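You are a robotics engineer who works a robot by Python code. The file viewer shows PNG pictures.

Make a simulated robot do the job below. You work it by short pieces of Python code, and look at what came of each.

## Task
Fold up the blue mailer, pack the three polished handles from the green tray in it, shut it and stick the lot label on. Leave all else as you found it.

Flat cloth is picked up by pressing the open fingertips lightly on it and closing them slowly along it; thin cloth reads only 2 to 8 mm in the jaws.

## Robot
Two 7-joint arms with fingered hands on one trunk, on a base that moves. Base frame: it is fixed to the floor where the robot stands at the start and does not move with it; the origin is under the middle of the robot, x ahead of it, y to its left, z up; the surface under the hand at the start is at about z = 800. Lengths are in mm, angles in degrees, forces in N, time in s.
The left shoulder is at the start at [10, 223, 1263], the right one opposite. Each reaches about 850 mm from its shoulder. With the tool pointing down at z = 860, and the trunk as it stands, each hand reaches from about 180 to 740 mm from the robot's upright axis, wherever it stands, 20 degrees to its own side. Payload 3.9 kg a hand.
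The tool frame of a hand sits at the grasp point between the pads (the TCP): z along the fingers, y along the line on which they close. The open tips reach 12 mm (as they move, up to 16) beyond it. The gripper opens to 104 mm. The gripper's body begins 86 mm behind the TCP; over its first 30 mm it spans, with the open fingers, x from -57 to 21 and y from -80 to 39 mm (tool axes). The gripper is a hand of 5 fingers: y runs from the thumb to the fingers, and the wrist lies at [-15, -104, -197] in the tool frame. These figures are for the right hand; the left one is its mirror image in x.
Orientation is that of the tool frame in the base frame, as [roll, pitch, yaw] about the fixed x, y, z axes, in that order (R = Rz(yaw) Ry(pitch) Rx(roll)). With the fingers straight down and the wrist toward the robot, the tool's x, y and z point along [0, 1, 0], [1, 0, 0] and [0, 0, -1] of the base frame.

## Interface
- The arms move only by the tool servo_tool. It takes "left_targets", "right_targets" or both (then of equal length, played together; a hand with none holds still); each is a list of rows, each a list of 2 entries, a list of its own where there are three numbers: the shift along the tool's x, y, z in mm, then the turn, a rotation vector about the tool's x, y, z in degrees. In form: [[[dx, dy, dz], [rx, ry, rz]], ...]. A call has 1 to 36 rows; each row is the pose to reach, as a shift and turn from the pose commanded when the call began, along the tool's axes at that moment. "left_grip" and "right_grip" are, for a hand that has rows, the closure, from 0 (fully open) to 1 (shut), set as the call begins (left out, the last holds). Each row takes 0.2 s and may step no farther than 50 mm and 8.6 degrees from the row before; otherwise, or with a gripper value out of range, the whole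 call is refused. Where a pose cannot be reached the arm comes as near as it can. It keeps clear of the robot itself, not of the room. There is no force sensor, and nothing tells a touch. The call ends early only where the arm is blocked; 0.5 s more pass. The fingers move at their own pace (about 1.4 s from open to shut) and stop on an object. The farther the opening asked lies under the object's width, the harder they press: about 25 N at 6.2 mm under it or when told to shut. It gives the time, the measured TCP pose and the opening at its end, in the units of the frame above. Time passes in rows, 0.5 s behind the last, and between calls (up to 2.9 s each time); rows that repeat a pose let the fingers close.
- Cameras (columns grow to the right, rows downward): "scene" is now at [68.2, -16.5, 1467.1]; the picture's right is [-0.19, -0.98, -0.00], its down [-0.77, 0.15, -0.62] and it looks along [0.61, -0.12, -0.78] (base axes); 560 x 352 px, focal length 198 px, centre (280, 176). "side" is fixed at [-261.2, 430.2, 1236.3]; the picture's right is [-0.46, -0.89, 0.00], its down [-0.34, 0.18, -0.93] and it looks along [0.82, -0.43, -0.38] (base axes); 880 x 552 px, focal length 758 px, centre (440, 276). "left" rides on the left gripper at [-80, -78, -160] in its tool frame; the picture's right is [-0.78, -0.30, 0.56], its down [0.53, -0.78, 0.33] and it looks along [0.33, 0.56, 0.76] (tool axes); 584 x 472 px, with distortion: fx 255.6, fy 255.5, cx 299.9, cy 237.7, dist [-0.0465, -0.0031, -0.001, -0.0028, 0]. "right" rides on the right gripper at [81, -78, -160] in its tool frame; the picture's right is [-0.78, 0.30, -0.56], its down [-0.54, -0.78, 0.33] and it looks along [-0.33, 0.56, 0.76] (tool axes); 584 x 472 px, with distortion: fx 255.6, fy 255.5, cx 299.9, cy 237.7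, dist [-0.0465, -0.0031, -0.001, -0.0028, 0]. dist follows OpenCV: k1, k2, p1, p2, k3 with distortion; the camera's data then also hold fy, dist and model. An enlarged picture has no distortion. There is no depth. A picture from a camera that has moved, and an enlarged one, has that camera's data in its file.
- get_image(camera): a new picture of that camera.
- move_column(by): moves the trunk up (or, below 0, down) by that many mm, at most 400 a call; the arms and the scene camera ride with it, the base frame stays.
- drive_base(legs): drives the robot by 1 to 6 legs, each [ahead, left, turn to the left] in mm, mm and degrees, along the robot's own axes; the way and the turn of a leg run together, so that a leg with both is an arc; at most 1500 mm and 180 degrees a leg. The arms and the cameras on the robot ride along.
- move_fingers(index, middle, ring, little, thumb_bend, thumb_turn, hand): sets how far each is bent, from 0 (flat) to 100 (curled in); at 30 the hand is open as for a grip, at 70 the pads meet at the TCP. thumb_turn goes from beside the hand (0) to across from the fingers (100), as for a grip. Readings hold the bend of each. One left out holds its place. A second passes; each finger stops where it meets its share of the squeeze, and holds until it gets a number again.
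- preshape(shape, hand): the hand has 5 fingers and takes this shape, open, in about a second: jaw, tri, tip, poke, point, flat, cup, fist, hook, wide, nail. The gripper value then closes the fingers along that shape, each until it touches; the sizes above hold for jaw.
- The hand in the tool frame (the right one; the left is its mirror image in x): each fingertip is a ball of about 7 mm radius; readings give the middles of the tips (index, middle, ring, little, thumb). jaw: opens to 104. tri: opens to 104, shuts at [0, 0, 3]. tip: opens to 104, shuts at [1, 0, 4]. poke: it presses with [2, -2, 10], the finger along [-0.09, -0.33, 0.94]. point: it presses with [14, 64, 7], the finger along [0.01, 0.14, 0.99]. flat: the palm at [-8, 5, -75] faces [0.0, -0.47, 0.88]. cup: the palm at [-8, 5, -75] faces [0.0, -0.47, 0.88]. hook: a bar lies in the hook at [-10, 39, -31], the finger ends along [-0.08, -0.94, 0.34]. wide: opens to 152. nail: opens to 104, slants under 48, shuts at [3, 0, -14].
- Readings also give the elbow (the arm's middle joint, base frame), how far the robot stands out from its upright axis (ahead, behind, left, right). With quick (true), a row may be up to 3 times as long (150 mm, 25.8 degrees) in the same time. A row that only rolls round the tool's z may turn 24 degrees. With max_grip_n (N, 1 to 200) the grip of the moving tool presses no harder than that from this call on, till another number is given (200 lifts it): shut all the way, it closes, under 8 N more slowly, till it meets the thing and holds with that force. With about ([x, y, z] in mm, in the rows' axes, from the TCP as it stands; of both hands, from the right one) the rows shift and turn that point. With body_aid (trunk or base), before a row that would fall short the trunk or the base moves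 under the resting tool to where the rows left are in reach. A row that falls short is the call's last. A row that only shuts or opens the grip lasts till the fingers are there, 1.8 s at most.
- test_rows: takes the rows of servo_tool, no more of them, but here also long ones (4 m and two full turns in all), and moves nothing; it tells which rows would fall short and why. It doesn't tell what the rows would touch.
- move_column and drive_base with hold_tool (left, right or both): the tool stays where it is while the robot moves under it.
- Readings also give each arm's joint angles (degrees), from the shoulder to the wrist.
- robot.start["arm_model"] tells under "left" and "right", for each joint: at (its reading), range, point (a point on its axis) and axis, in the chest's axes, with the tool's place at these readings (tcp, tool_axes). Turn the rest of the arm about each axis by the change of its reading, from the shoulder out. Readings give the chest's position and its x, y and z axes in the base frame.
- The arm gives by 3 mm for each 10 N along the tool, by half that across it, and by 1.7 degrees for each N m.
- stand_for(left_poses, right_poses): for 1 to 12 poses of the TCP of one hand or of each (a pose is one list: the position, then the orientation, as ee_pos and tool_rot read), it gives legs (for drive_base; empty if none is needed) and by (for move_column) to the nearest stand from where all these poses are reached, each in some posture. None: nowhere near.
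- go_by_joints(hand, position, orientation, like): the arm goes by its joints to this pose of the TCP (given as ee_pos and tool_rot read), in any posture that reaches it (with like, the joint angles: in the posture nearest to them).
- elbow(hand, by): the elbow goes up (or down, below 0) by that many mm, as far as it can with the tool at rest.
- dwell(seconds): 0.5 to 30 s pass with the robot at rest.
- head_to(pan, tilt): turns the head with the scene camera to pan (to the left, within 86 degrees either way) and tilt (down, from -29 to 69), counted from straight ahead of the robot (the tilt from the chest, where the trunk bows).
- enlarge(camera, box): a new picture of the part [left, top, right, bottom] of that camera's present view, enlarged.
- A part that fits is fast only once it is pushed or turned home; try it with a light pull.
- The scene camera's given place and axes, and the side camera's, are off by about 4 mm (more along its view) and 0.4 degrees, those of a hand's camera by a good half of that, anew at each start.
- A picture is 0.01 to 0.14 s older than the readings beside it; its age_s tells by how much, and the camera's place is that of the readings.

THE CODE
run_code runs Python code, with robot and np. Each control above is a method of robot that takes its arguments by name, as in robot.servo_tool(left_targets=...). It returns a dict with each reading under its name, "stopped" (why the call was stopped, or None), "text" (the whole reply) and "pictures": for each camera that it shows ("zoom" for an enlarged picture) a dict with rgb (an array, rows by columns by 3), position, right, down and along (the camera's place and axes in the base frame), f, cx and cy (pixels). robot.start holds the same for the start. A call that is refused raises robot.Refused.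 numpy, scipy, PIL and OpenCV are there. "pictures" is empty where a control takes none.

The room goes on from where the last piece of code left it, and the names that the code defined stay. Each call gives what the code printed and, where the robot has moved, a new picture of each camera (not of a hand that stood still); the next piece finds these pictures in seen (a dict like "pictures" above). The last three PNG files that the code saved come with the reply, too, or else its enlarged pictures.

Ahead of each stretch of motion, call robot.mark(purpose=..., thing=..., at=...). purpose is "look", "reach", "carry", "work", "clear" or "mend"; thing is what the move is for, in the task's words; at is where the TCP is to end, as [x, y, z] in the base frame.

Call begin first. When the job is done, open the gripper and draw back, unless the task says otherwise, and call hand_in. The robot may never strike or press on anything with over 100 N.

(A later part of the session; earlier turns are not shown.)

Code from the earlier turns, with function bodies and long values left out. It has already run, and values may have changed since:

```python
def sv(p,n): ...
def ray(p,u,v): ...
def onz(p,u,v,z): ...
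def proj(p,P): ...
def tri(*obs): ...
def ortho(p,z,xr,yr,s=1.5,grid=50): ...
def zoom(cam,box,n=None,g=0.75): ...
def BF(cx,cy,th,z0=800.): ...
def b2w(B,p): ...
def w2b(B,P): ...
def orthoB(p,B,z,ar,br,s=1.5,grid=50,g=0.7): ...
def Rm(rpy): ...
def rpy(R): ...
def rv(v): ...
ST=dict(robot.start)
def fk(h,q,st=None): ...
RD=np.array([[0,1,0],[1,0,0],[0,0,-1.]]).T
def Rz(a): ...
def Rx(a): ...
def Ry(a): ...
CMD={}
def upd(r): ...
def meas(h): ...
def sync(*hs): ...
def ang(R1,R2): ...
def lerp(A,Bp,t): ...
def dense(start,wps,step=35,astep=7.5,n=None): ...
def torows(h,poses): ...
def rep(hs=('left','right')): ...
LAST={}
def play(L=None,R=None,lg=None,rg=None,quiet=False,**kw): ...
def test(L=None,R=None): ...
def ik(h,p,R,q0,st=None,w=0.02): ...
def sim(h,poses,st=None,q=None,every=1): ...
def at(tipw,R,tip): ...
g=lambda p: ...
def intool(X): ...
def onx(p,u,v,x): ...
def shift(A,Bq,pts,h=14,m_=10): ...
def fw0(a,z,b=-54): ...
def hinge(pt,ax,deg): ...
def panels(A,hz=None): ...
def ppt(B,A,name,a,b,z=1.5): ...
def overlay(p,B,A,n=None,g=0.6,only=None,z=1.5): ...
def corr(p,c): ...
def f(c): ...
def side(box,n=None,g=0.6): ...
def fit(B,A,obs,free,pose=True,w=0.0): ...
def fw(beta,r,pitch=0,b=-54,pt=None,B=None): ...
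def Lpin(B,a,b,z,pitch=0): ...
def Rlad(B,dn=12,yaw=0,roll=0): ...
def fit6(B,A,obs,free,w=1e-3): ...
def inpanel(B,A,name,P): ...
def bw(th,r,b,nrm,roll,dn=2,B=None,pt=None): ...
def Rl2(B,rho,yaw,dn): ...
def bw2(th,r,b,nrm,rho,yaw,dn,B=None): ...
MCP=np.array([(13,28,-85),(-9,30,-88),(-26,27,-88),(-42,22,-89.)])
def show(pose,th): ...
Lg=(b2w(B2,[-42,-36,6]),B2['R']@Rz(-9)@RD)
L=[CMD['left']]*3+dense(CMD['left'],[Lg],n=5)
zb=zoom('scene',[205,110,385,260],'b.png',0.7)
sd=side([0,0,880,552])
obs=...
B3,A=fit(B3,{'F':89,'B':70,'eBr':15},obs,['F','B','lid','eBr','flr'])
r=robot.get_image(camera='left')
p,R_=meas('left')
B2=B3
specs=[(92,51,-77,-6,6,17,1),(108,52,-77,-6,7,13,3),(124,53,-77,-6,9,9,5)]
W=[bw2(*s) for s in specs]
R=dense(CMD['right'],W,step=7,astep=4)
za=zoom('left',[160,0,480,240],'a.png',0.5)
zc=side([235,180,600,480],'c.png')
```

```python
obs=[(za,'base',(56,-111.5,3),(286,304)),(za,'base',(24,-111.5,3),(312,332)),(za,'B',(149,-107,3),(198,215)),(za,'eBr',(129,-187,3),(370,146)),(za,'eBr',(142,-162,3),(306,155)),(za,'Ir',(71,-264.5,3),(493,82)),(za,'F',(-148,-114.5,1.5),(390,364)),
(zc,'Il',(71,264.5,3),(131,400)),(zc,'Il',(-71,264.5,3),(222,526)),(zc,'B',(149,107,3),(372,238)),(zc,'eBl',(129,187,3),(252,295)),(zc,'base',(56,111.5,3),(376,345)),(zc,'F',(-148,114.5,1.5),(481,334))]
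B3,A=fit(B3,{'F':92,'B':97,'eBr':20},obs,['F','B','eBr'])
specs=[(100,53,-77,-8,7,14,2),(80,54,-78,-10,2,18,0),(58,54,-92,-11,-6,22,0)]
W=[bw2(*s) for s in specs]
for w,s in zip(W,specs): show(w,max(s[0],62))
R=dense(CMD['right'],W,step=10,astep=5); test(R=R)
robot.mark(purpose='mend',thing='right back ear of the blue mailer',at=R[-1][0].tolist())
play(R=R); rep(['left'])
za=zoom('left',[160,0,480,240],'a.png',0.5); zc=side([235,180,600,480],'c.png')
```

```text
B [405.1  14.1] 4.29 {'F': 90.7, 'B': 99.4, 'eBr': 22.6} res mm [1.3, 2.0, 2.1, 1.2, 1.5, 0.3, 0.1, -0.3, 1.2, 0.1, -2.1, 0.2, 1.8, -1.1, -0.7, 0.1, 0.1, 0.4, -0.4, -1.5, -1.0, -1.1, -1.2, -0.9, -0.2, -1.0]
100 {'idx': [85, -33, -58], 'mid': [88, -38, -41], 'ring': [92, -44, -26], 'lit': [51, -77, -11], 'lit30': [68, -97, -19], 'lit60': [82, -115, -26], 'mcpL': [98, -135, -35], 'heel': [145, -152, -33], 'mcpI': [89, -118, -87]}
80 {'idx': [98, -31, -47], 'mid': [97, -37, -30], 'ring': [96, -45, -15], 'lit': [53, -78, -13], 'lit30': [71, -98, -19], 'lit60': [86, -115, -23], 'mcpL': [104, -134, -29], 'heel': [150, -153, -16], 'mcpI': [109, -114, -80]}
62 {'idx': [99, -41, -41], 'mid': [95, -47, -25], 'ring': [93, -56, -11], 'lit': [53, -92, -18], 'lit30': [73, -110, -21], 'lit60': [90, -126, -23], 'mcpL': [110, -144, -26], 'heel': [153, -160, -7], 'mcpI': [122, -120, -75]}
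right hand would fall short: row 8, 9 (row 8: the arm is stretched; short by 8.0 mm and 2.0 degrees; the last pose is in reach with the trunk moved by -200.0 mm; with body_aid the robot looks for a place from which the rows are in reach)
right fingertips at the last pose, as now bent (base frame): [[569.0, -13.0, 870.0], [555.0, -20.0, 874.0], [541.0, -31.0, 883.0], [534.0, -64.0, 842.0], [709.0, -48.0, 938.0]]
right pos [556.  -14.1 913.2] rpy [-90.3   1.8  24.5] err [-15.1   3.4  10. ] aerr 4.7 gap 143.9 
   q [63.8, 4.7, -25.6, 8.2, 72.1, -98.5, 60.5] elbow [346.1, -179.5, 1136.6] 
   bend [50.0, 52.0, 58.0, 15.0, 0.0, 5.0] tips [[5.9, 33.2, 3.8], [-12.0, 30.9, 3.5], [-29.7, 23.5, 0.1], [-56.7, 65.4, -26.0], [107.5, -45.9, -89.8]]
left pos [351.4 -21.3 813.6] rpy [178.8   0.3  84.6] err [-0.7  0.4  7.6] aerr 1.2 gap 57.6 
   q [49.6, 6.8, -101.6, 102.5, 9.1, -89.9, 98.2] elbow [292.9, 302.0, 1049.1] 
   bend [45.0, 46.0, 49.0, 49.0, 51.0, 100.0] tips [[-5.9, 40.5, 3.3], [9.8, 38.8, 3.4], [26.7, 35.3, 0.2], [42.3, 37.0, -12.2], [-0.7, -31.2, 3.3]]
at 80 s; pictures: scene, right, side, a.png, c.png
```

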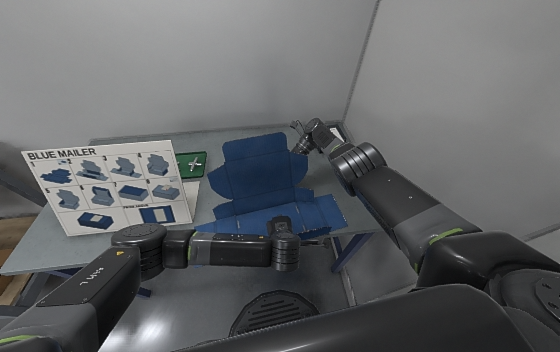

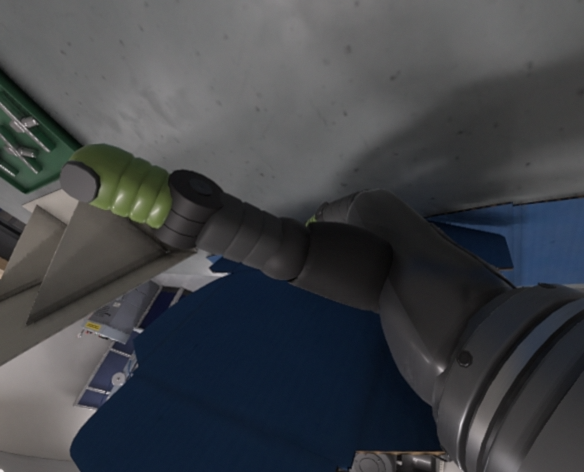

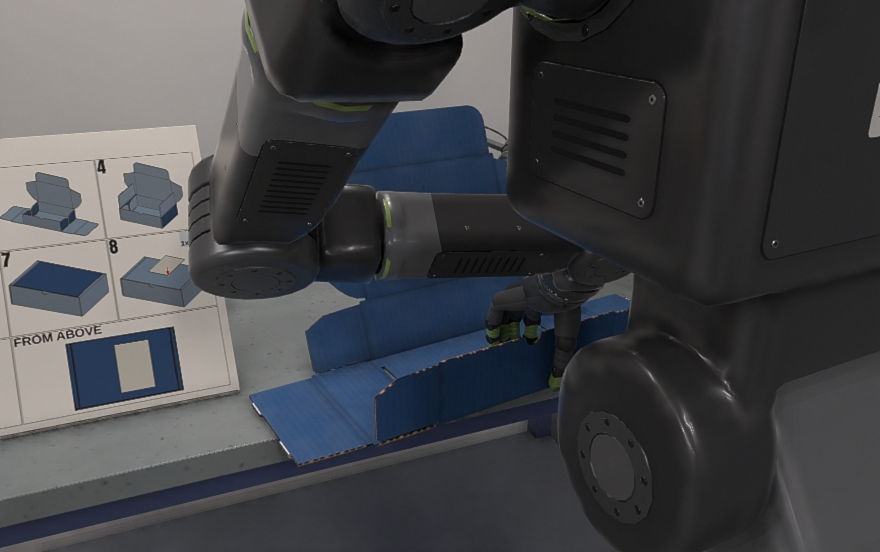

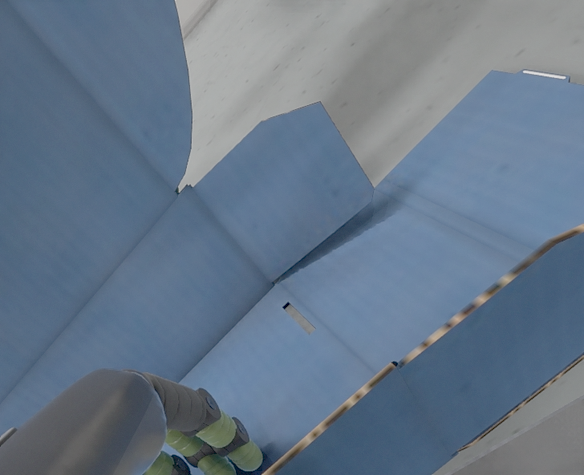

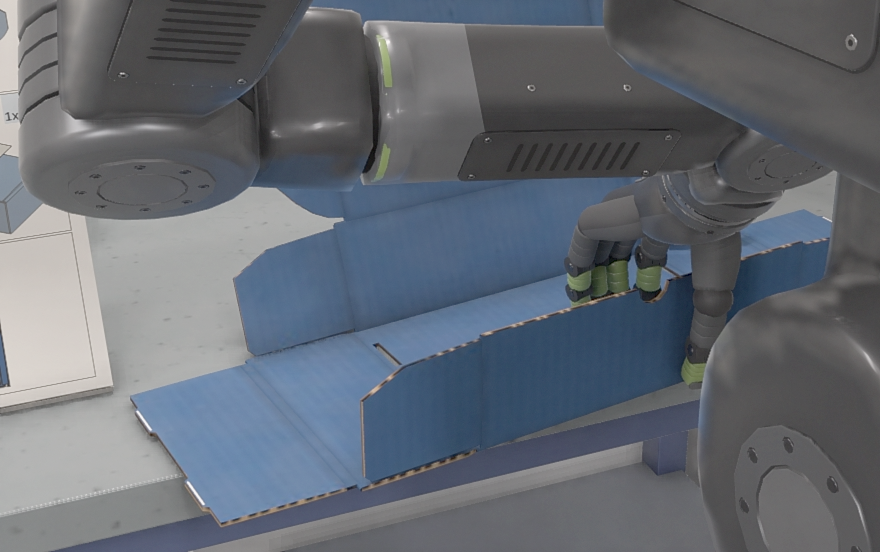

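```python
print(LAST['r']['text'][:600])
obs=[(za,'base',(56,-111.5,3),(286,304)),(za,'base',(24,-111.5,3),(312,332)),(za,'B',(149,-107,3),(178,193)),(za,'eBr',(129,-187,3),(320,101)),(za,'eBr',(142,-162,3),(263,121)),(za,'eBr',(79.5,-187,3),(374,196)),(za,'Ir',(71,-264.5,3),(491,70)),(za,'F',(-148,-114.5,1.5),(395,363)),
(zc,'Il',(71,264.5,3),(130,398)),(zc,'Il',(-71,264.5,3),(220,523)),(zc,'B',(149,107,3),(345,218)),(zc,'eBl',(129,187,3),(234,280)),(zc,'base',(56,111.5,3),(376,345)),(zc,'F',(-148,114.5,1.5),(481,334)),(seen['scene'],'lid',(297,-107,3),(289,150)),(seen['scene'],'fll',(269,168.5,3),(207,180))]
B3,A=fit(B3,{'F':92,'B':67,'eBr':20},obs,['F','B','eBr','lid'])
B2=B3; show(meas('right'),A['B'])
```

```text
clock: 79.7
left_ee_pos: [351.4, -21.3, 813.6]
left_tool_rot: [178.8, 0.3, 84.6]
left_finger_gap: 57.6
left_shape: jaw
left_bend: [45.0, 46.0, 49.0, 49.0, 51.0, 100.0]
left_fingertips: [[-5.9, 40.5, 3.3], [9.8, 38.8, 3.4], [26.7, 35.3, 0.2], [42.3, 37.0, -12.2], [-0.7, -31.2, 3.3]]
left_joint angles: [49.6, 6.8, -101.6, 102.5, 9.1, -89.9, 98.2]
left_elbow: [292.9, 302.0, 1049.1]
right_ee_pos: [556.0, -14.1, 913.2]
right_tool_rot: [-90.3, 1.8, 24.5]
right_finger_gap: 143.9
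right_shape: fingers
right_bend: [50.0, 52.0, 58.0, 15.0, 0.0, 5.0]
right_fingertips: [[5.9, 33.2, 3.8], [-12.0, 30.9, 3.5]
B [404.3  14.2] 4.57 {'F': 89.7, 'B': 71.1, 'eBr': 19.0, 'lid': 4.0} res mm [-1.0, 0.1, 0.2, -0.6, -1.5, 0.8, 1.2, 0.8, -0.0, -0.3, 1.6, -1.6, -3.3, 4.0, 0.1, -1.4, 0.1, 2.5, 2.2, 3.1, 0.5, 1.5, 0.1, 0.5, -0.9, -0.3, 1.4, 0.0, 6.4, 6.6, -1.8, -10.0]
71.1062656287115 {'idx': [98, -35, -44], 'mid': [95, -42, -28], 'ring': [94, -50, -13], 'lit': [52, -84, -16], 'lit30': [71, -103, -20], 'lit60': [87, -120, -24], 'mcpL': [106, -139, -28], 'heel': [151, -156, -12], 'mcpI': [115, -116, -78]}
at 80 s; pictures: none, as the robot has not moved
```

```python
def okrows(L=None,R=None):
    a={}
    for i in range(0,max(len(L or []),len(R or [])),36):
        if L: a['left_targets']=torows('left',L[i:i+36])
        if R: a['right_targets']=torows('right',R[i:i+36])
        t=robot.test_rows(**a)['text']
        if 'every row is in reach' not in t: raise RuntimeError(t)
def go(L=None,R=None,**kw):
    n=max(len(L or []),len(R or []))
    if L: L=L+[L[-1]]*(n-len(L))
    if R: R=R+[R[-1]]*(n-len(R))
    okrows(L,R); return play(L,R,**kw)
sync('right')
LITp=np.array([-53,66,-26.])
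W=[bw2(68,50,-130,-16,6,16,0),bw2(68,46,-205,-12,8,4,0)]
R=dense(CMD['right'],W,step=22,astep=6)
robot.mark(purpose='mend',thing='right back ear of the blue mailer',at=R[-1][0].tolist())
play(R=R)
r=upd(robot.move_fingers(index=88,middle=88,ring=88,little=15,hand='right')); rep(['right'])
za=zoom('left',[160,0,480,240],'a.png',0.5); zc=side([235,180,600,480],'c.png')
```

```text
right pos [ 566.2 -149.   913.2] rpy [-89.9  -7.9   8.7] err [0.1 0.5 0.9] aerr 0.2 gap 143.9 
   q [45.4, 23.8, -15.1, 39.7, 79.7, -96.0, 68.3] elbow [273.4, -292.8, 1064.0] 
   bend [50.0, 52.0, 58.0, 15.0, 0.0, 5.0] tips [[5.9, 33.2, 3.8], [-12.0, 30.9, 3.5], [-29.7, 23.5, 0.1], [-56.7, 65.4, -26.0], [107.5, -45.9, -89.8]]
right pos [ 566.1 -148.6  913. ] rpy [-89.9  -7.8   8.6] err [-0.   0.9  0.7] aerr 0.2 gap 119.0 
   q [45.4, 23.8, -15.1, 39.7, 79.7, -96.0, 68.2] elbow [274.7, -293.8, 1064.4] 
   bend [79.0, 79.0, 82.0, 13.0, 0.0, 5.0] tips [[4.6, -9.3, -11.5], [-9.7, -8.3, -14.6], [-23.8, -14.9, -23.4], [-47.7, 67.8, -26.9], [107.5, -45.9, -89.8]]
at 83 s; pictures: scene, right, side, a.png, c.png
```

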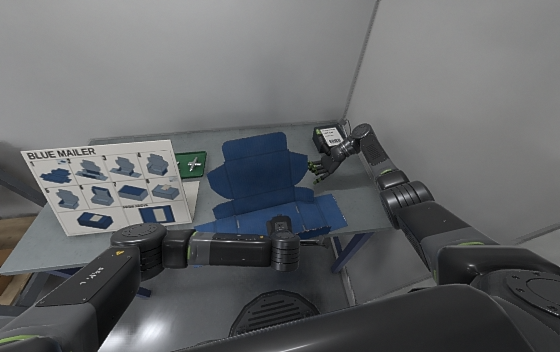

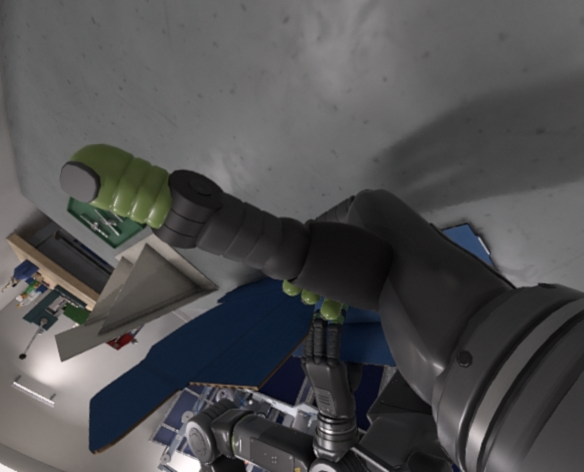

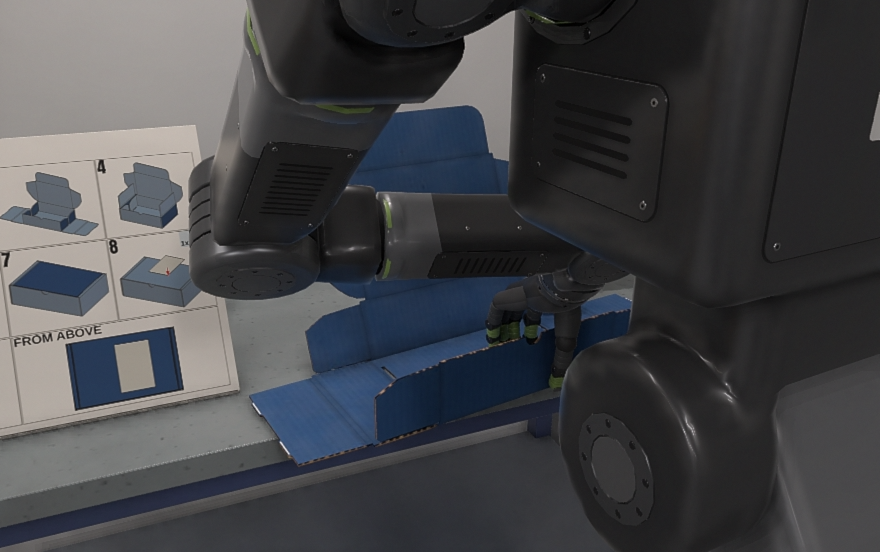

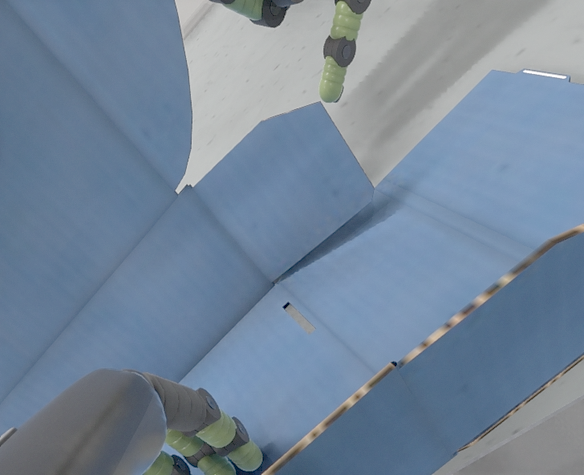

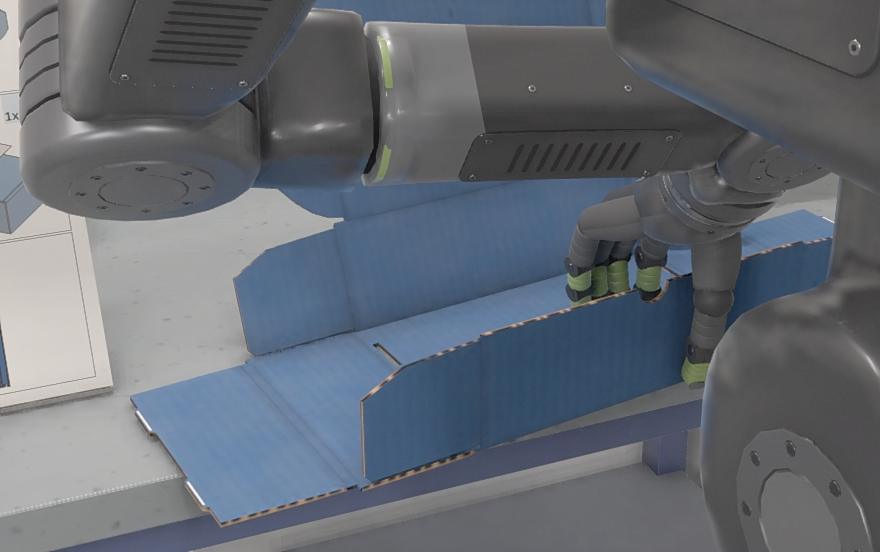

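```python
LITp=np.array([-48,68,-27.])
specs=[(71,52,-150,-17,4,12,0),(71,52,-92,-15,3,15,0),(85,53,-88,-7,5,14,1),(103,53,-88,-6,7,12,3)]
W=[bw2(*s) for s in specs]
R=dense(CMD['right'],W[:2],step=25,astep=6)+dense(W[1],W[2:],step=9)
robot.mark(purpose='work',thing='back wall of the blue mailer',at=R[-1][0].tolist())
go(R=R); rep(['left'])
za=zoom('left',[160,0,480,240],'a.png',0.5); zc=side([235,180,600,480],'c.png')
```

```text
right pos [515.1 -26.4 929.2] rpy [-93.2  -8.1  16.9] err [2.3 0.9 1.7] aerr 1.2 gap 106.9 
   q [35.3, 18.5, -19.3, 68.3, 76.7, -95.1, 85.6] elbow [238.9, -262.6, 1021.4] 
   bend [88.0, 88.0, 88.0, 10.0, 0.0, 5.0] tips [[4.2, -16.0, -33.3], [-8.9, -14.3, -35.0], [-23.4, -17.0, -39.2], [-49.7, 69.5, -29.4], [107.5, -45.9, -89.8]]
left pos [351.6 -21.3 813.6] rpy [178.8   0.5  84.5] err [-0.5  0.4  7.6] aerr 1.3 gap 57.5 
   q [49.7, 6.8, -101.6, 102.7, 9.1, -90.0, 98.2] elbow [291.1, 299.8, 1048.0] 
   bend [45.0, 46.0, 49.0, 49.0, 51.0, 100.0] tips [[-6.4, 39.0, 4.2], [9.8, 38.8, 3.4], [26.7, 35.3, 0.2], [42.3, 37.0, -12.2], [-0.7, -31.2, 3.3]]
at 85 s; pictures: scene, right, side, a.png, c.png
```

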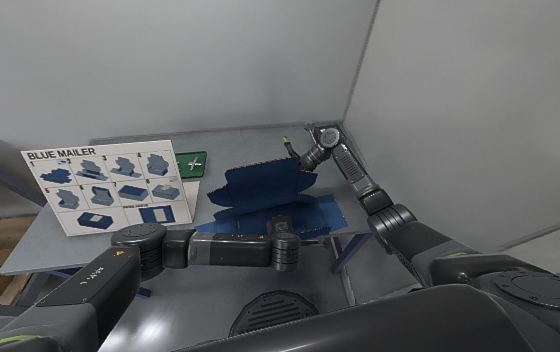

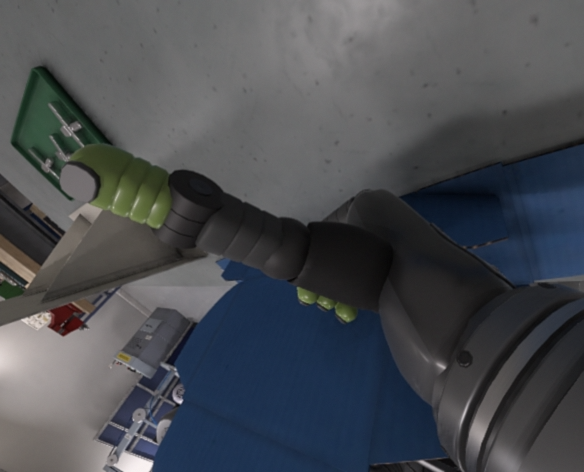

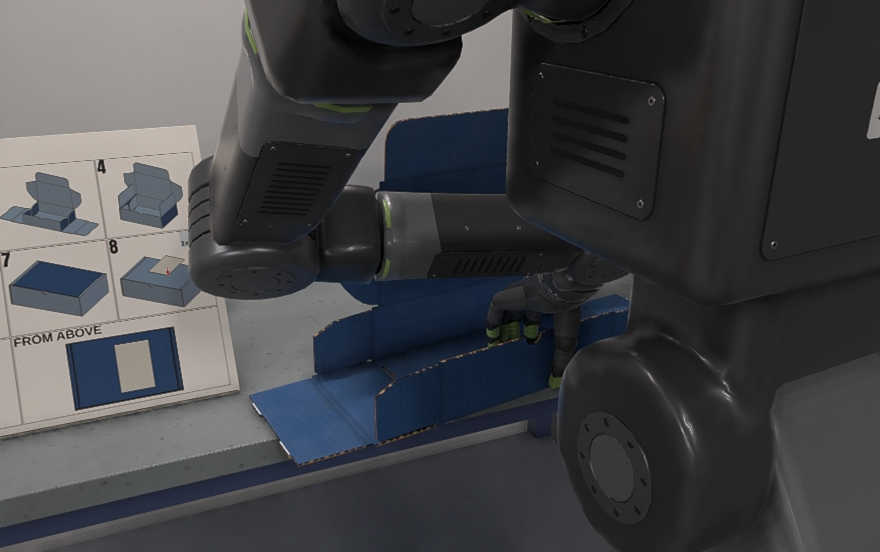

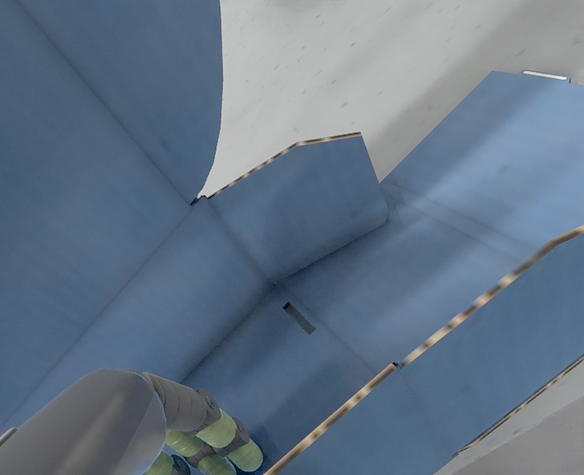

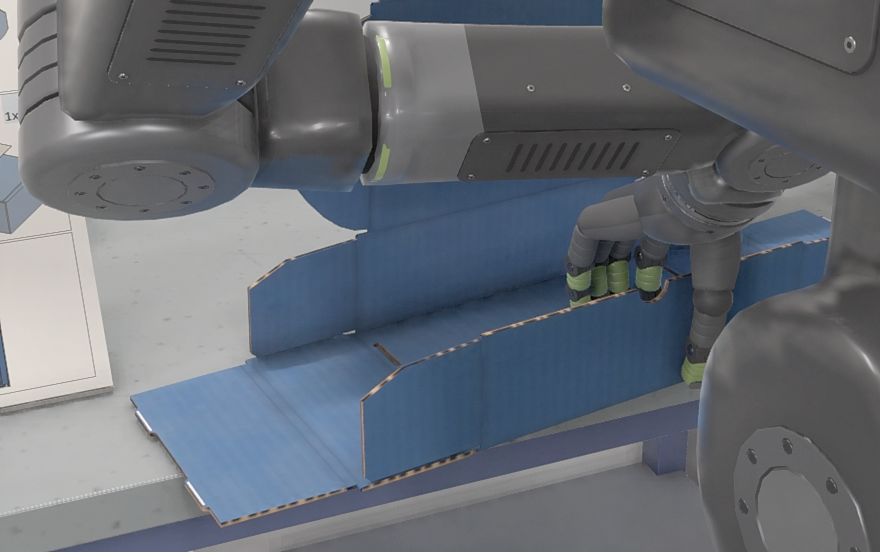

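```python
def fitB(za,zc,pa,pc):
    obs=[(za,'B',(149,-107,3),pa[0]),(za,'eBr',(129,-187,3),pa[1]),(zc,'B',(149,107,3),pc[0]),(zc,'eBl',(129,187,3),pc[1])]
    return fit(B2,{'B':90,'eBr':20},obs,['B','eBr'],pose=False)
fitB(za,zc,[(191,205),(360,134)],[(368,232),(248,289)])
R=dense(CMD['right'],[bw2(114,53,-88,-6,8,10,4)],n=2)
go(R=R)
upd(robot.dwell(seconds=12)); rep(['right'])
za1=zoom('left',[160,0,480,240],'b.png',0.5)
R=dense(CMD['right'],[bw2(95,53,-88,-8,6,13,2),bw2(76,53,-92,-14,0,16,0)],step=9)
robot.mark(purpose='clear',thing='back wall of the blue mailer',at=R[-1][0].tolist())
go(R=R)
za=zoom('left',[160,0,480,240],'a.png',0.5); zc=side([235,180,600,480],'c.png')
```

```text
B [404.3  14.2] 4.57 {'B': 94.6, 'eBr': 24.2} res mm [-0.6, 0.8, -0.3, 0.1, -0.6, -0.1, -0.1, 1.1]
right pos [507.2 -27.1 931.5] rpy [-94.1  -9.7  15.1] err [4.5 1.2 5.6] aerr 1.8 gap 106.9 
   q [32.0, 19.8, -18.3, 74.3, 75.9, -93.3, 88.0] elbow [224.7, -272.1, 1011.1] 
   bend [88.0, 88.0, 88.0, 10.0, 0.0, 5.0] tips [[4.2, -16.0, -33.3], [-8.9, -14.3, -35.0], [-23.4, -17.0, -39.2], [-49.0, 70.2, -29.0], [107.5, -45.9, -89.8]]
right pos [506.8 -27.1 931.3] rpy [-94.3  -9.6  15.1] err [4.1 1.2 5.4] aerr 1.7 gap 106.9 
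   q [31.9, 19.8, -18.4, 74.5, 75.8, -93.2, 88.3] elbow [223.4, -268.9, 1007.5] 
   bend [88.0, 88.0, 88.0, 10.0, 0.0, 5.0] tips [[4.2, -16.0, -33.3], [-8.9, -14.3, -35.0], [-23.4, -17.0, -39.2], [-49.0, 70.2, -29.0], [107.5, -45.9, -89.8]]
right pos [552.4 -26.  918.3] rpy [-89.8  -0.1  20.9] err [0.6 1.  0.6] aerr 0.4 gap 106.9 
   q [51.8, 11.7, -23.2, 34.4, 76.0, -99.8, 73.3] elbow [308.1, -222.7, 1079.3] 
   bend [88.0, 88.0, 88.0, 2.0, 0.0, 5.0] tips [[4.2, -16.0, -33.3], [-8.9, -14.3, -35.0], [-23.4, -17.0, -39.2], [-64.8, 70.8, -33.4], [107.5, -45.9, -89.8]]
at 100 s; pictures: scene, right, side, b.png, a.png, c.png
```

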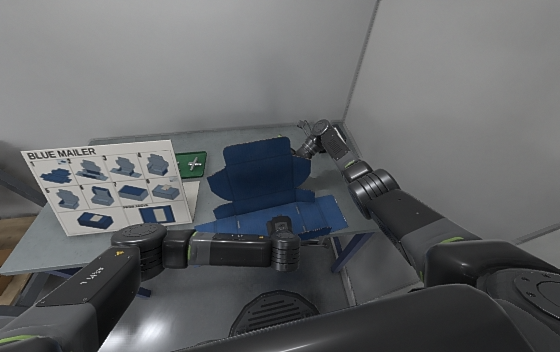

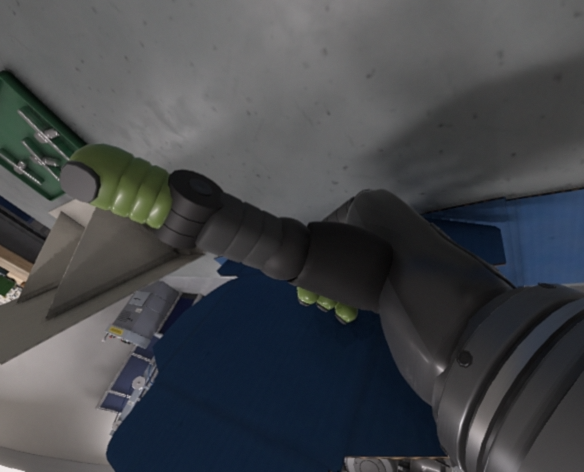

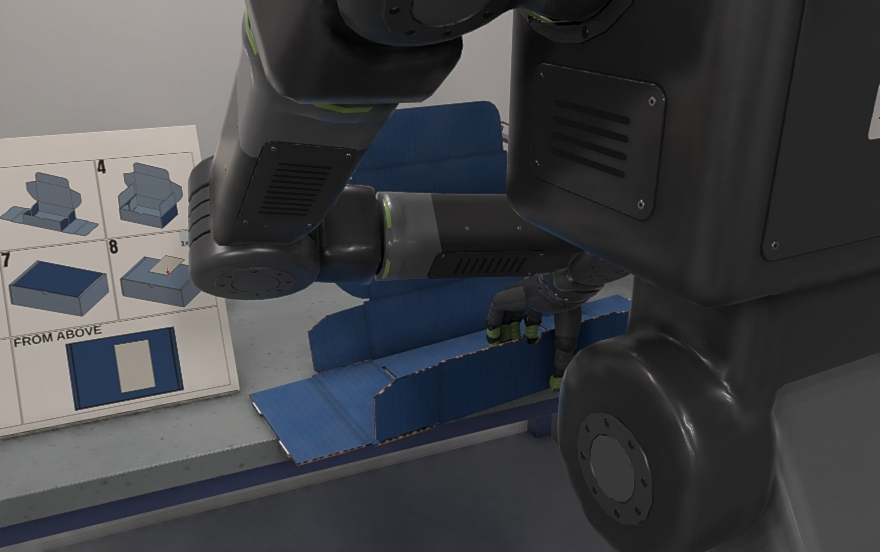

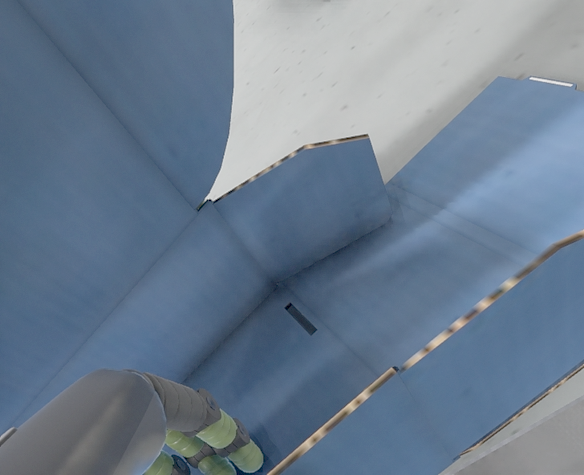

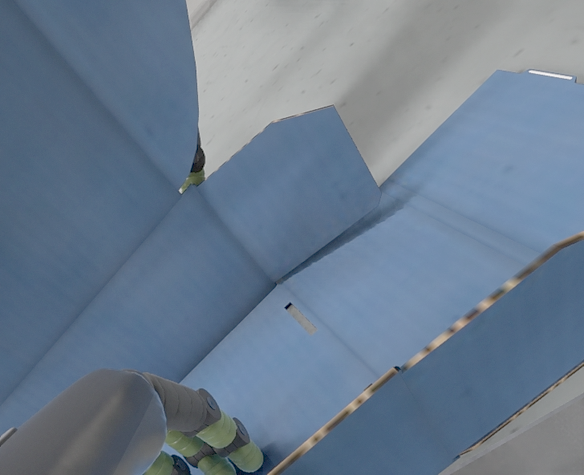

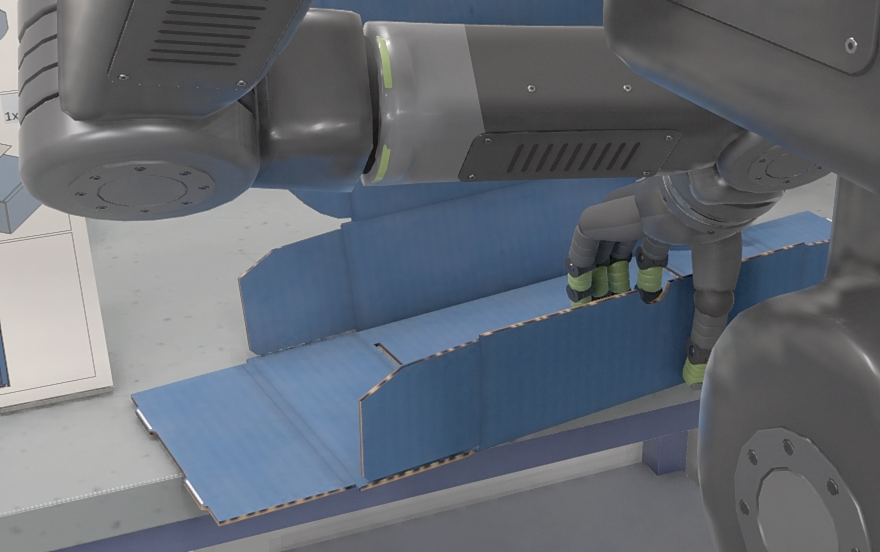

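```python
obs=[(za,'base',(56,-111.5,3),(288,305)),(za,'base',(24,-111.5,3),(314,333)),(za,'B',(149,-107,3),(181,194)),(za,'eBr',(129,-187,3),(332,106)),(za,'eBr',(142,-162,3),(272,123)),(za,'eBr',(79.5,-187,3),(381,194)),(za,'Ir',(71,-264.5,3),(497,70)),(za,'F',(-148,-114.5,1.5),(396,368)),
(zc,'Il',(71,264.5,3),(132,396)),(zc,'Il',(-71,264.5,3),(219,523)),(zc,'B',(149,107,3),(353,219)),(zc,'eBl',(129,187,3),(239,279)),(zc,'base',(56,111.5,3),(376,345)),(zc,'F',(-148,114.5,1.5),(479,335))]
B3,A=fit(B3,A,obs,['F','B','eBr'])
p,R_=meas('right')
for t in ST['right_fingertips']: print(w2b(B3,p+R_@np.array(t)).round(1),inpanel(B3,A,'B',p+R_@np.array(t)).round(1))
```

```text
B [403.5  14.8] 3.58 {'F': 89.6, 'B': 77.2, 'eBr': 15.9, 'lid': 4.0} res mm [-0.4, -0.6, 0.6, -0.7, -0.3, -0.6, 1.5, -2.2, 1.2, -2.3, 1.3, 0.4, -0.8, 2.5, 0.8, -0.6, -1.9, 1.8, -0.8, 1.6, -1.0, 1.0, -1.2, 0.7, -1.3, -0.8, 0.1, -0.5]
[160.  -80.7 134.2] [223.7 -80.7 -50.1]
[148.  -86.2 132.5] [219.3 -86.2 -38.7]
[135.4 -94.5 135.1] [219.1 -94.5 -25.9]
[  94.2 -101.    47.3] [ 124.4 -101.    -5.1]
[ 275.4 -104.   164.1] [ 278.3 -104.  -156. ]
at 100 s; pictures: none, as the robot has not moved
```

```python
B2=B3
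LITp=np.array([-48,68,-27.])
tp=np.array([[4.2,-16,-33.3],[-8.9,-14.3,-35],[-23.4,-17,-39.2],[-48,68,-27]])
def show2(pose,th):
    p,R_=pose; pts={'lit':tp[3],'lit50':(tp[3]+MCP[3])/2,'idxDIP':(4,2,-26),'idxPIP':(6,28,-35),'midDIP':(-9,4,-27),'midPIP':(-10,30,-35),'ringPIP':(-26,27,-40),'heel':(-50,-25,-105)}
    print({k:(inpanel(B2,{'B':th},'B',p+R_@np.array(v))-[76.5,0,0]).round(0).astype(int).tolist() for k,v in pts.items()})
specs=[(74,48,-140,-22,2,14,0),(74,42,-207,-14,8,2,-5),(74,40,-207,42,12,-4,-6),(74,38,-170,42,12,-4,-6),(74,38,-168,-5,12,-4,-6),(74,44,-203,-14,8,2,-4),(74,53,-150,-19,4,12,0),(74,54,-92,-16,3,15,0)]
W=[bw2(*s) for s in specs]
for w in W: show2(w,74)
sim('right',W); okrows(R=dense(CMD['right'],W,step=25))
```

```text
{'lit': [48, -140, -22], 'lit50': [73, -170, -25], 'idxDIP': [126, -127, -49], 'idxPIP': [103, -135, -61], 'midDIP': [121, -131, -38], 'midPIP': [96, -139, -47], 'ringPIP': [94, -148, -33], 'heel': [141, -217, -10]}
{'lit': [42, -207, -14], 'lit50': [62, -240, -10], 'idxDIP': [123, -210, -35], 'idxPIP': [100, -217, -48], 'midDIP': [116, -212, -24], 'midPIP': [92, -217, -34], 'ringPIP': [87, -223, -18], 'heel': [120, -293, 20]}
{'lit': [40, -207, 42], 'lit50': [58, -240, 51], 'idxDIP': [122, -215, 27], 'idxPIP': [99, -222, 14], 'midDIP': [114, -215, 38], 'midPIP': [90, -221, 27], 'ringPIP': [85, -225, 42], 'heel': [112, -293, 89]}
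{'lit': [38, -170, 42], 'lit50': [56, -203, 51], 'idxDIP': [120, -178, 27], 'idxPIP': [97, -185, 14], 'midDIP': [112, -178, 38], 'midPIP': [88, -184, 27], 'ringPIP': [83, -188, 42], 'heel': [110, -256, 89]}
{'lit': [38, -168, -5], 'lit50': [56, -201, 4], 'idxDIP': [120, -176, -20], 'idxPIP': [97, -183, -33], 'midDIP': [112, -176, -9], 'midPIP': [88, -182, -20], 'ringPIP': [83, -186, -5], 'heel': [110, -254, 42]}
{'lit': [44, -203, -14], 'lit50': [65, -236, -9], 'idxDIP': [125, -205, -35], 'idxPIP': [102, -212, -48], 'midDIP': [118, -206, -24], 'midPIP': [94, -212, -34], 'ringPIP': [90, -218, -18], 'heel': [124, -288, 21]}
{'lit': [53, -150, -19], 'lit50': [77, -180, -20], 'idxDIP': [132, -139, -44], 'idxPIP': [109, -147, -57], 'midDIP': [126, -143, -33], 'midPIP': [102, -150, -43], 'ringPIP': [100, -159, -28], 'heel': [144, -228, -1]}
{'lit': [54, -92, -16], 'lit50': [79, -121, -19], 'idxDIP': [133, -78, -42], 'idxPIP': [109, -86, -54], 'midDIP': [127, -83, -31], 'midPIP': [103, -90, -40], 'ringPIP': [101, -99, -26], 'heel': [147, -169, -3]}
0 tcp [560. -78. 911.] q [ 53.  16. -22.  29.  77. -99.  67.] e 0.0 0.0 elb [ 309. -244. 1087.] wr [ 602. -272. 1015.]
1 tcp [ 555. -161.  914.] q [ 42.  25. -12.  40.  84. -97.  68.] e 0.0 0.0 elb [ 259. -298. 1055.] wr [ 549. -368.  998.]
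2 tcp [ 498. -169.  931.] q [ 21.  30.  -2.  71.  88. -92.  79.] e 0.0 0.0 elb [ 166. -325. 1005.] wr [ 465. -376. 1009.]
3 tcp [ 495. -132.  929.] q [ 19.  27.  -3.  76.  86. -90.  83.] e 0.0 0.0 elb [ 160. -311.  994.] wr [ 462. -339. 1007.]
4 tcp [ 540. -127.  916.] q [ 29.  24.  -6.  62.  84. -89.  77.] e 0.0 0.0 elb [ 207. -294. 1010.] wr [ 507. -334.  994.]
5 tcp [ 556. -155.  916.] q [ 41.  25. -11.  43.  82. -97.  70.] e 0.0 0.0 elb [ 256. -296. 1050.] wr [ 548. -361. 1003.]
6 tcp [558. -90. 918.] q [ 49.  18. -18.  38.  76. -99.  70.] e 0.0 0.0 elb [ 292. -258. 1070.] wr [ 590. -286. 1022.]
7 tcp [551. -30. 920.] q [ 48.  13. -20.  41.  75. -98.  75.] e 0.0 0.0 elb [ 294. -231. 1062.] wr [ 595. -224. 1023.]
at 100 s; pictures: scene, side
```

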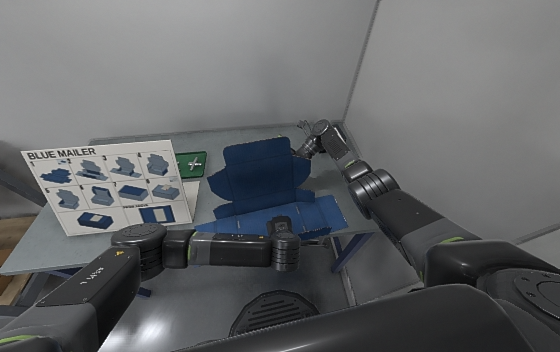

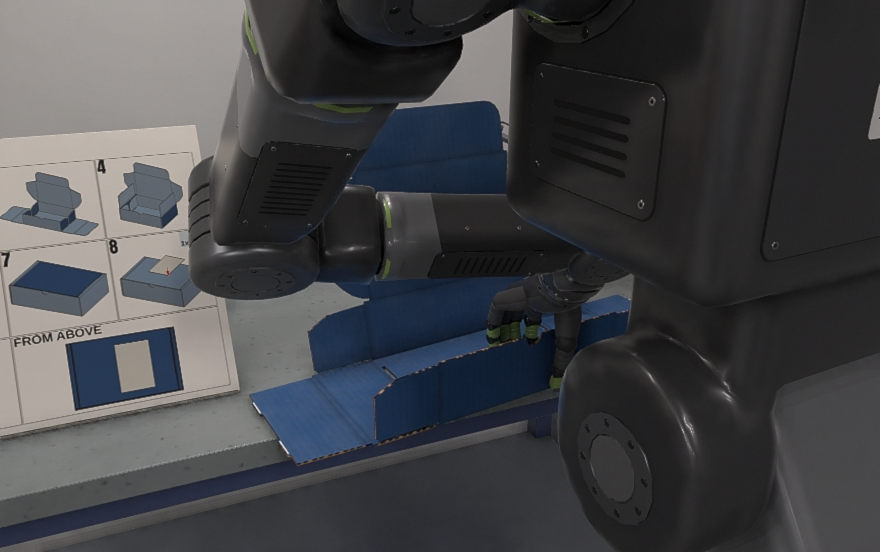

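```python
specs=[(74,48,-140,-24,2,14,0),(74,42,-202,-16,8,2,-4),(74,40,-202,42,12,-4,-5),(74,38,-170,42,12,-4,-5),(74,38,-168,-6,12,-4,-5)]
W=[bw2(*s) for s in specs]
R=dense(CMD['right'],W[:4],step=22)
robot.mark(purpose='mend',thing='right back ear of the blue mailer',at=W[4][0].tolist())
go(R=R)
zoom('left',[160,0,480,240],'b.png',0.5)
go(R=dense(W[3],W[4:],step=12))
za=zoom('left',[160,0,480,240],'a.png',0.5)
```

```text
right pos [ 496.3 -131.8  929. ] rpy [-84.9 -12.1  -0.4] err [ 1.  -0.8  0.8] aerr 0.1 gap 106.9 
   q [19.6, 28.2, -5.0, 77.3, 86.7, -88.1, 84.0] elbow [160.6, -317.0, 997.5] 
   bend [88.0, 88.0, 88.0, 0.0, 0.0, 5.0] tips [[4.2, -16.0, -33.3], [-8.9, -14.3, -35.0], [-23.4, -17.0, -39.2], [-70.9, 72.3, -34.8], [107.5, -45.9, -89.8]]
right pos [ 542.5 -125.2  916. ] rpy [-84.9 -12.1   0. ] err [1.3 1.  1. ] aerr 0.5 gap 106.9 
   q [29.1, 24.8, -8.4, 62.7, 84.4, -87.7, 78.3] elbow [209.5, -299.2, 1014.1] 
   bend [88.0, 88.0, 88.0, 0.0, 0.0, 5.0] tips [[4.2, -16.0, -33.3], [-8.9, -14.3, -35.0], [-23.4, -17.0, -39.2], [-76.6, 69.1, -35.0], [107.5, -45.9, -89.8]]
at 104 s; pictures: scene, right, side, b.png, a.png
```

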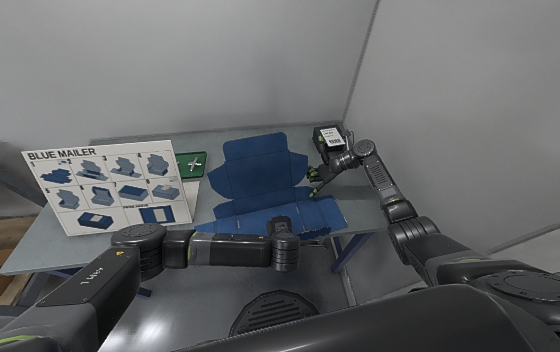

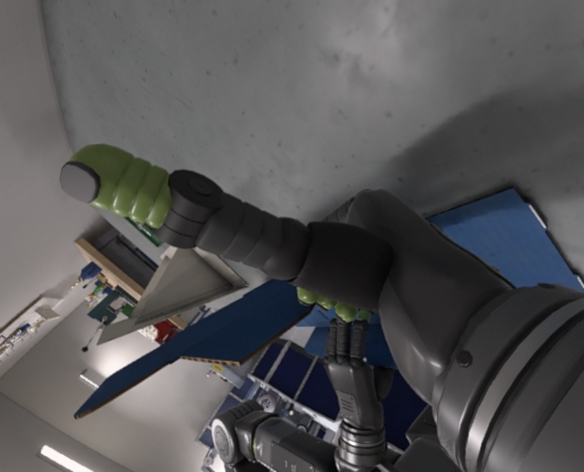

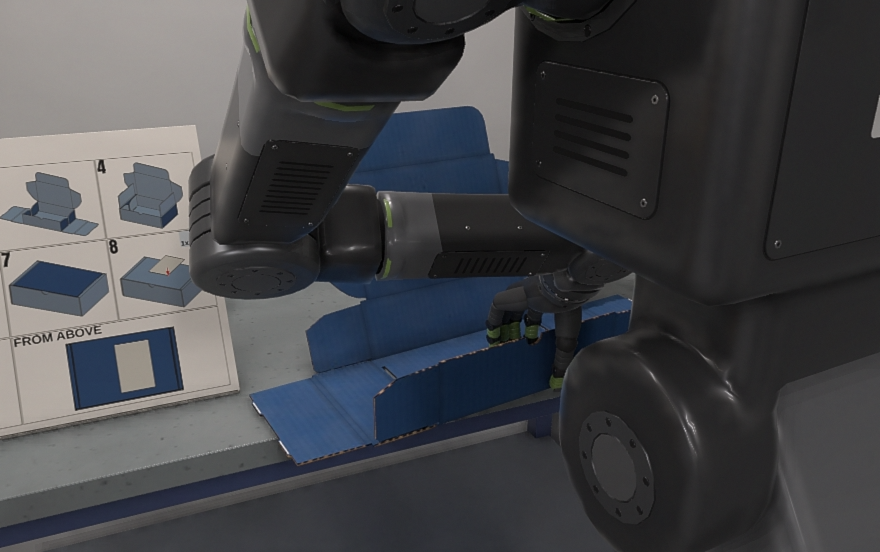

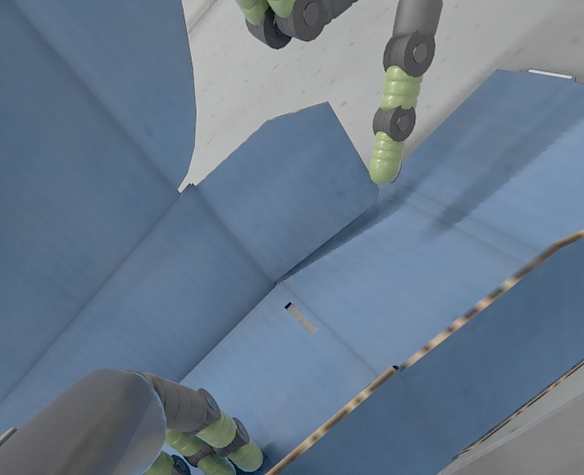

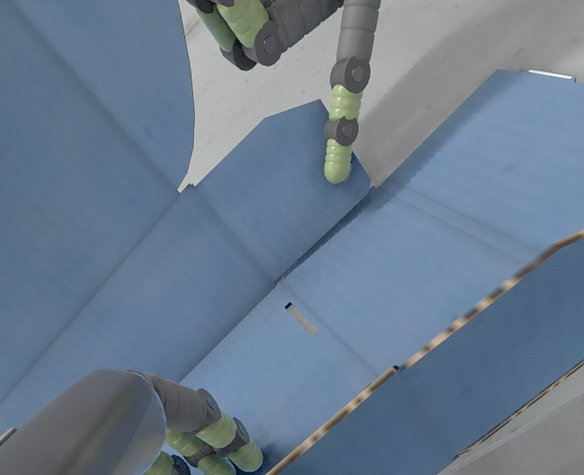

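```python
r=upd(robot.move_fingers(little=16,hand='right')); rep(['right'])
p,R_=meas('right'); t=ST['right_fingertips'][3]; print(inpanel(B2,{'B':72},'B',p+R_@np.array(t)).round(1)-[76.5,0,0])
za=zoom('left',[160,0,480,240],'a.png',0.5)
```

```text
right pos [ 542.3 -125.3  915.7] rpy [-85.  -11.9  -0.2] err [1.1 0.9 0.7] aerr 0.2 gap 106.9 
   q [29.0, 24.8, -8.4, 62.8, 84.4, -87.7, 78.5] elbow [209.5, -299.2, 1014.1] 
   bend [88.0, 88.0, 88.0, 17.0, 0.0, 5.0] tips [[4.2, -16.0, -33.3], [-8.9, -14.3, -35.0], [-23.4, -17.0, -39.2], [-46.5, 66.1, -25.8], [107.5, -45.9, -89.8]]
[  41.8 -166.4   -5.8]
at 106 s; pictures: scene, side, a.png
```

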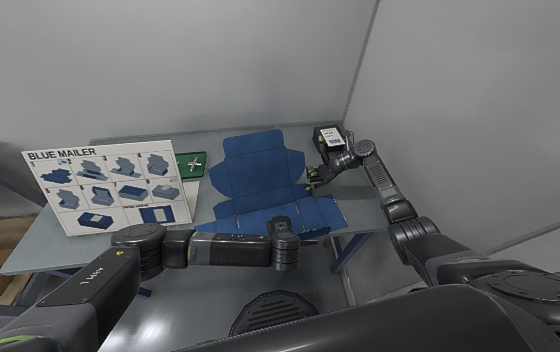

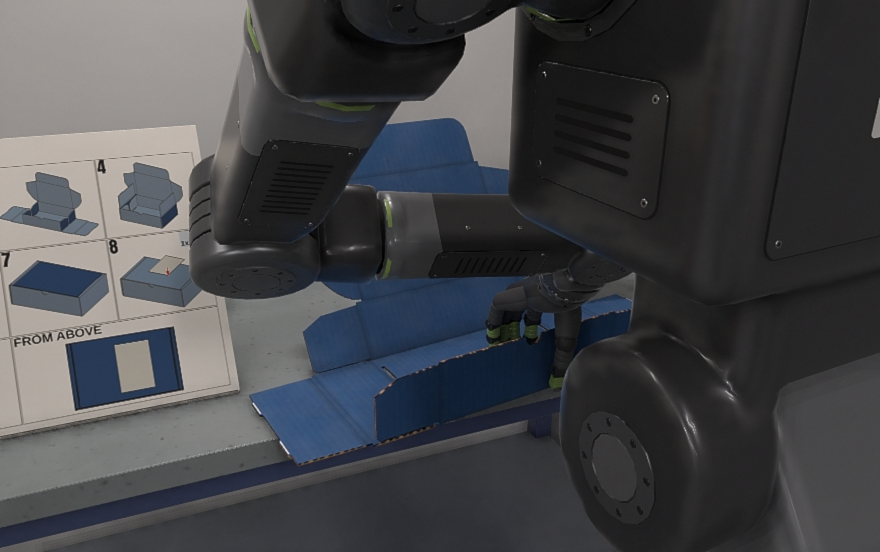

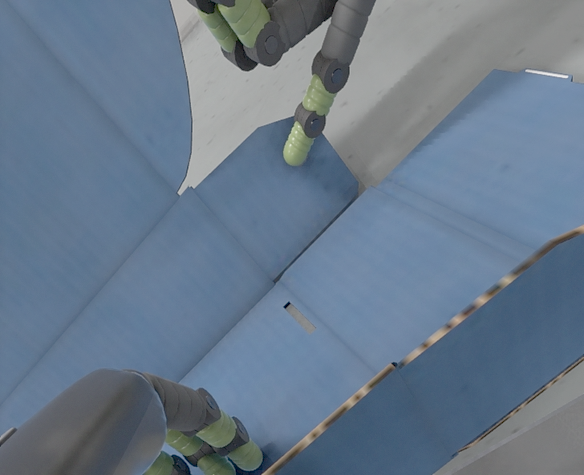

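```python
fit(B2,A,[(za,'B',(149,-107,3),(179,195)),(za,'eBr',(142,-162,3),(259,127)),(za,'eBr',(79.5,-187,3),(357,193)),(seen['side'] if False else side([0,0,880,552]),'B',(149,107,3),(362,298))],['B','eBr'],pose=False)
LITp=np.array([-46.5,66,-26.])
W=[bw2(72,42,-180,-12,12,-4,-5),bw2(72,44,-203,-16,10,0,-4)]
R=dense(CMD['right'],W,step=12)
go(R=R)
za=zoom('left',[160,0,480,240],'a.png',0.5); zc=side([235,180,600,480],'c.png')
```

```text
B [403.5  14.8] 3.58 {'F': 89.6, 'B': 63.2, 'eBr': -9.5, 'lid': 4.0} res mm [-1.2, 0.6, -1.4, 0.9, 0.8, -0.3, 1.5, 1.7]
right pos [ 556.2 -157.5  913.6] rpy [-86.   -9.9   3.7] err [0.2 0.1 0.5] aerr 0.2 gap 106.9 
   q [38.6, 25.5, -10.9, 47.1, 83.8, -93.4, 70.5] elbow [247.6, -303.6, 1043.5] 
   bend [88.0, 88.0, 88.0, 14.0, 0.0, 5.0] tips [[4.2, -16.0, -33.3], [-8.9, -14.3, -35.0], [-23.4, -17.0, -39.2], [-48.3, 66.2, -26.9], [107.5, -45.9, -89.8]]
at 107 s; pictures: scene, right, side, a.png, c.png
```

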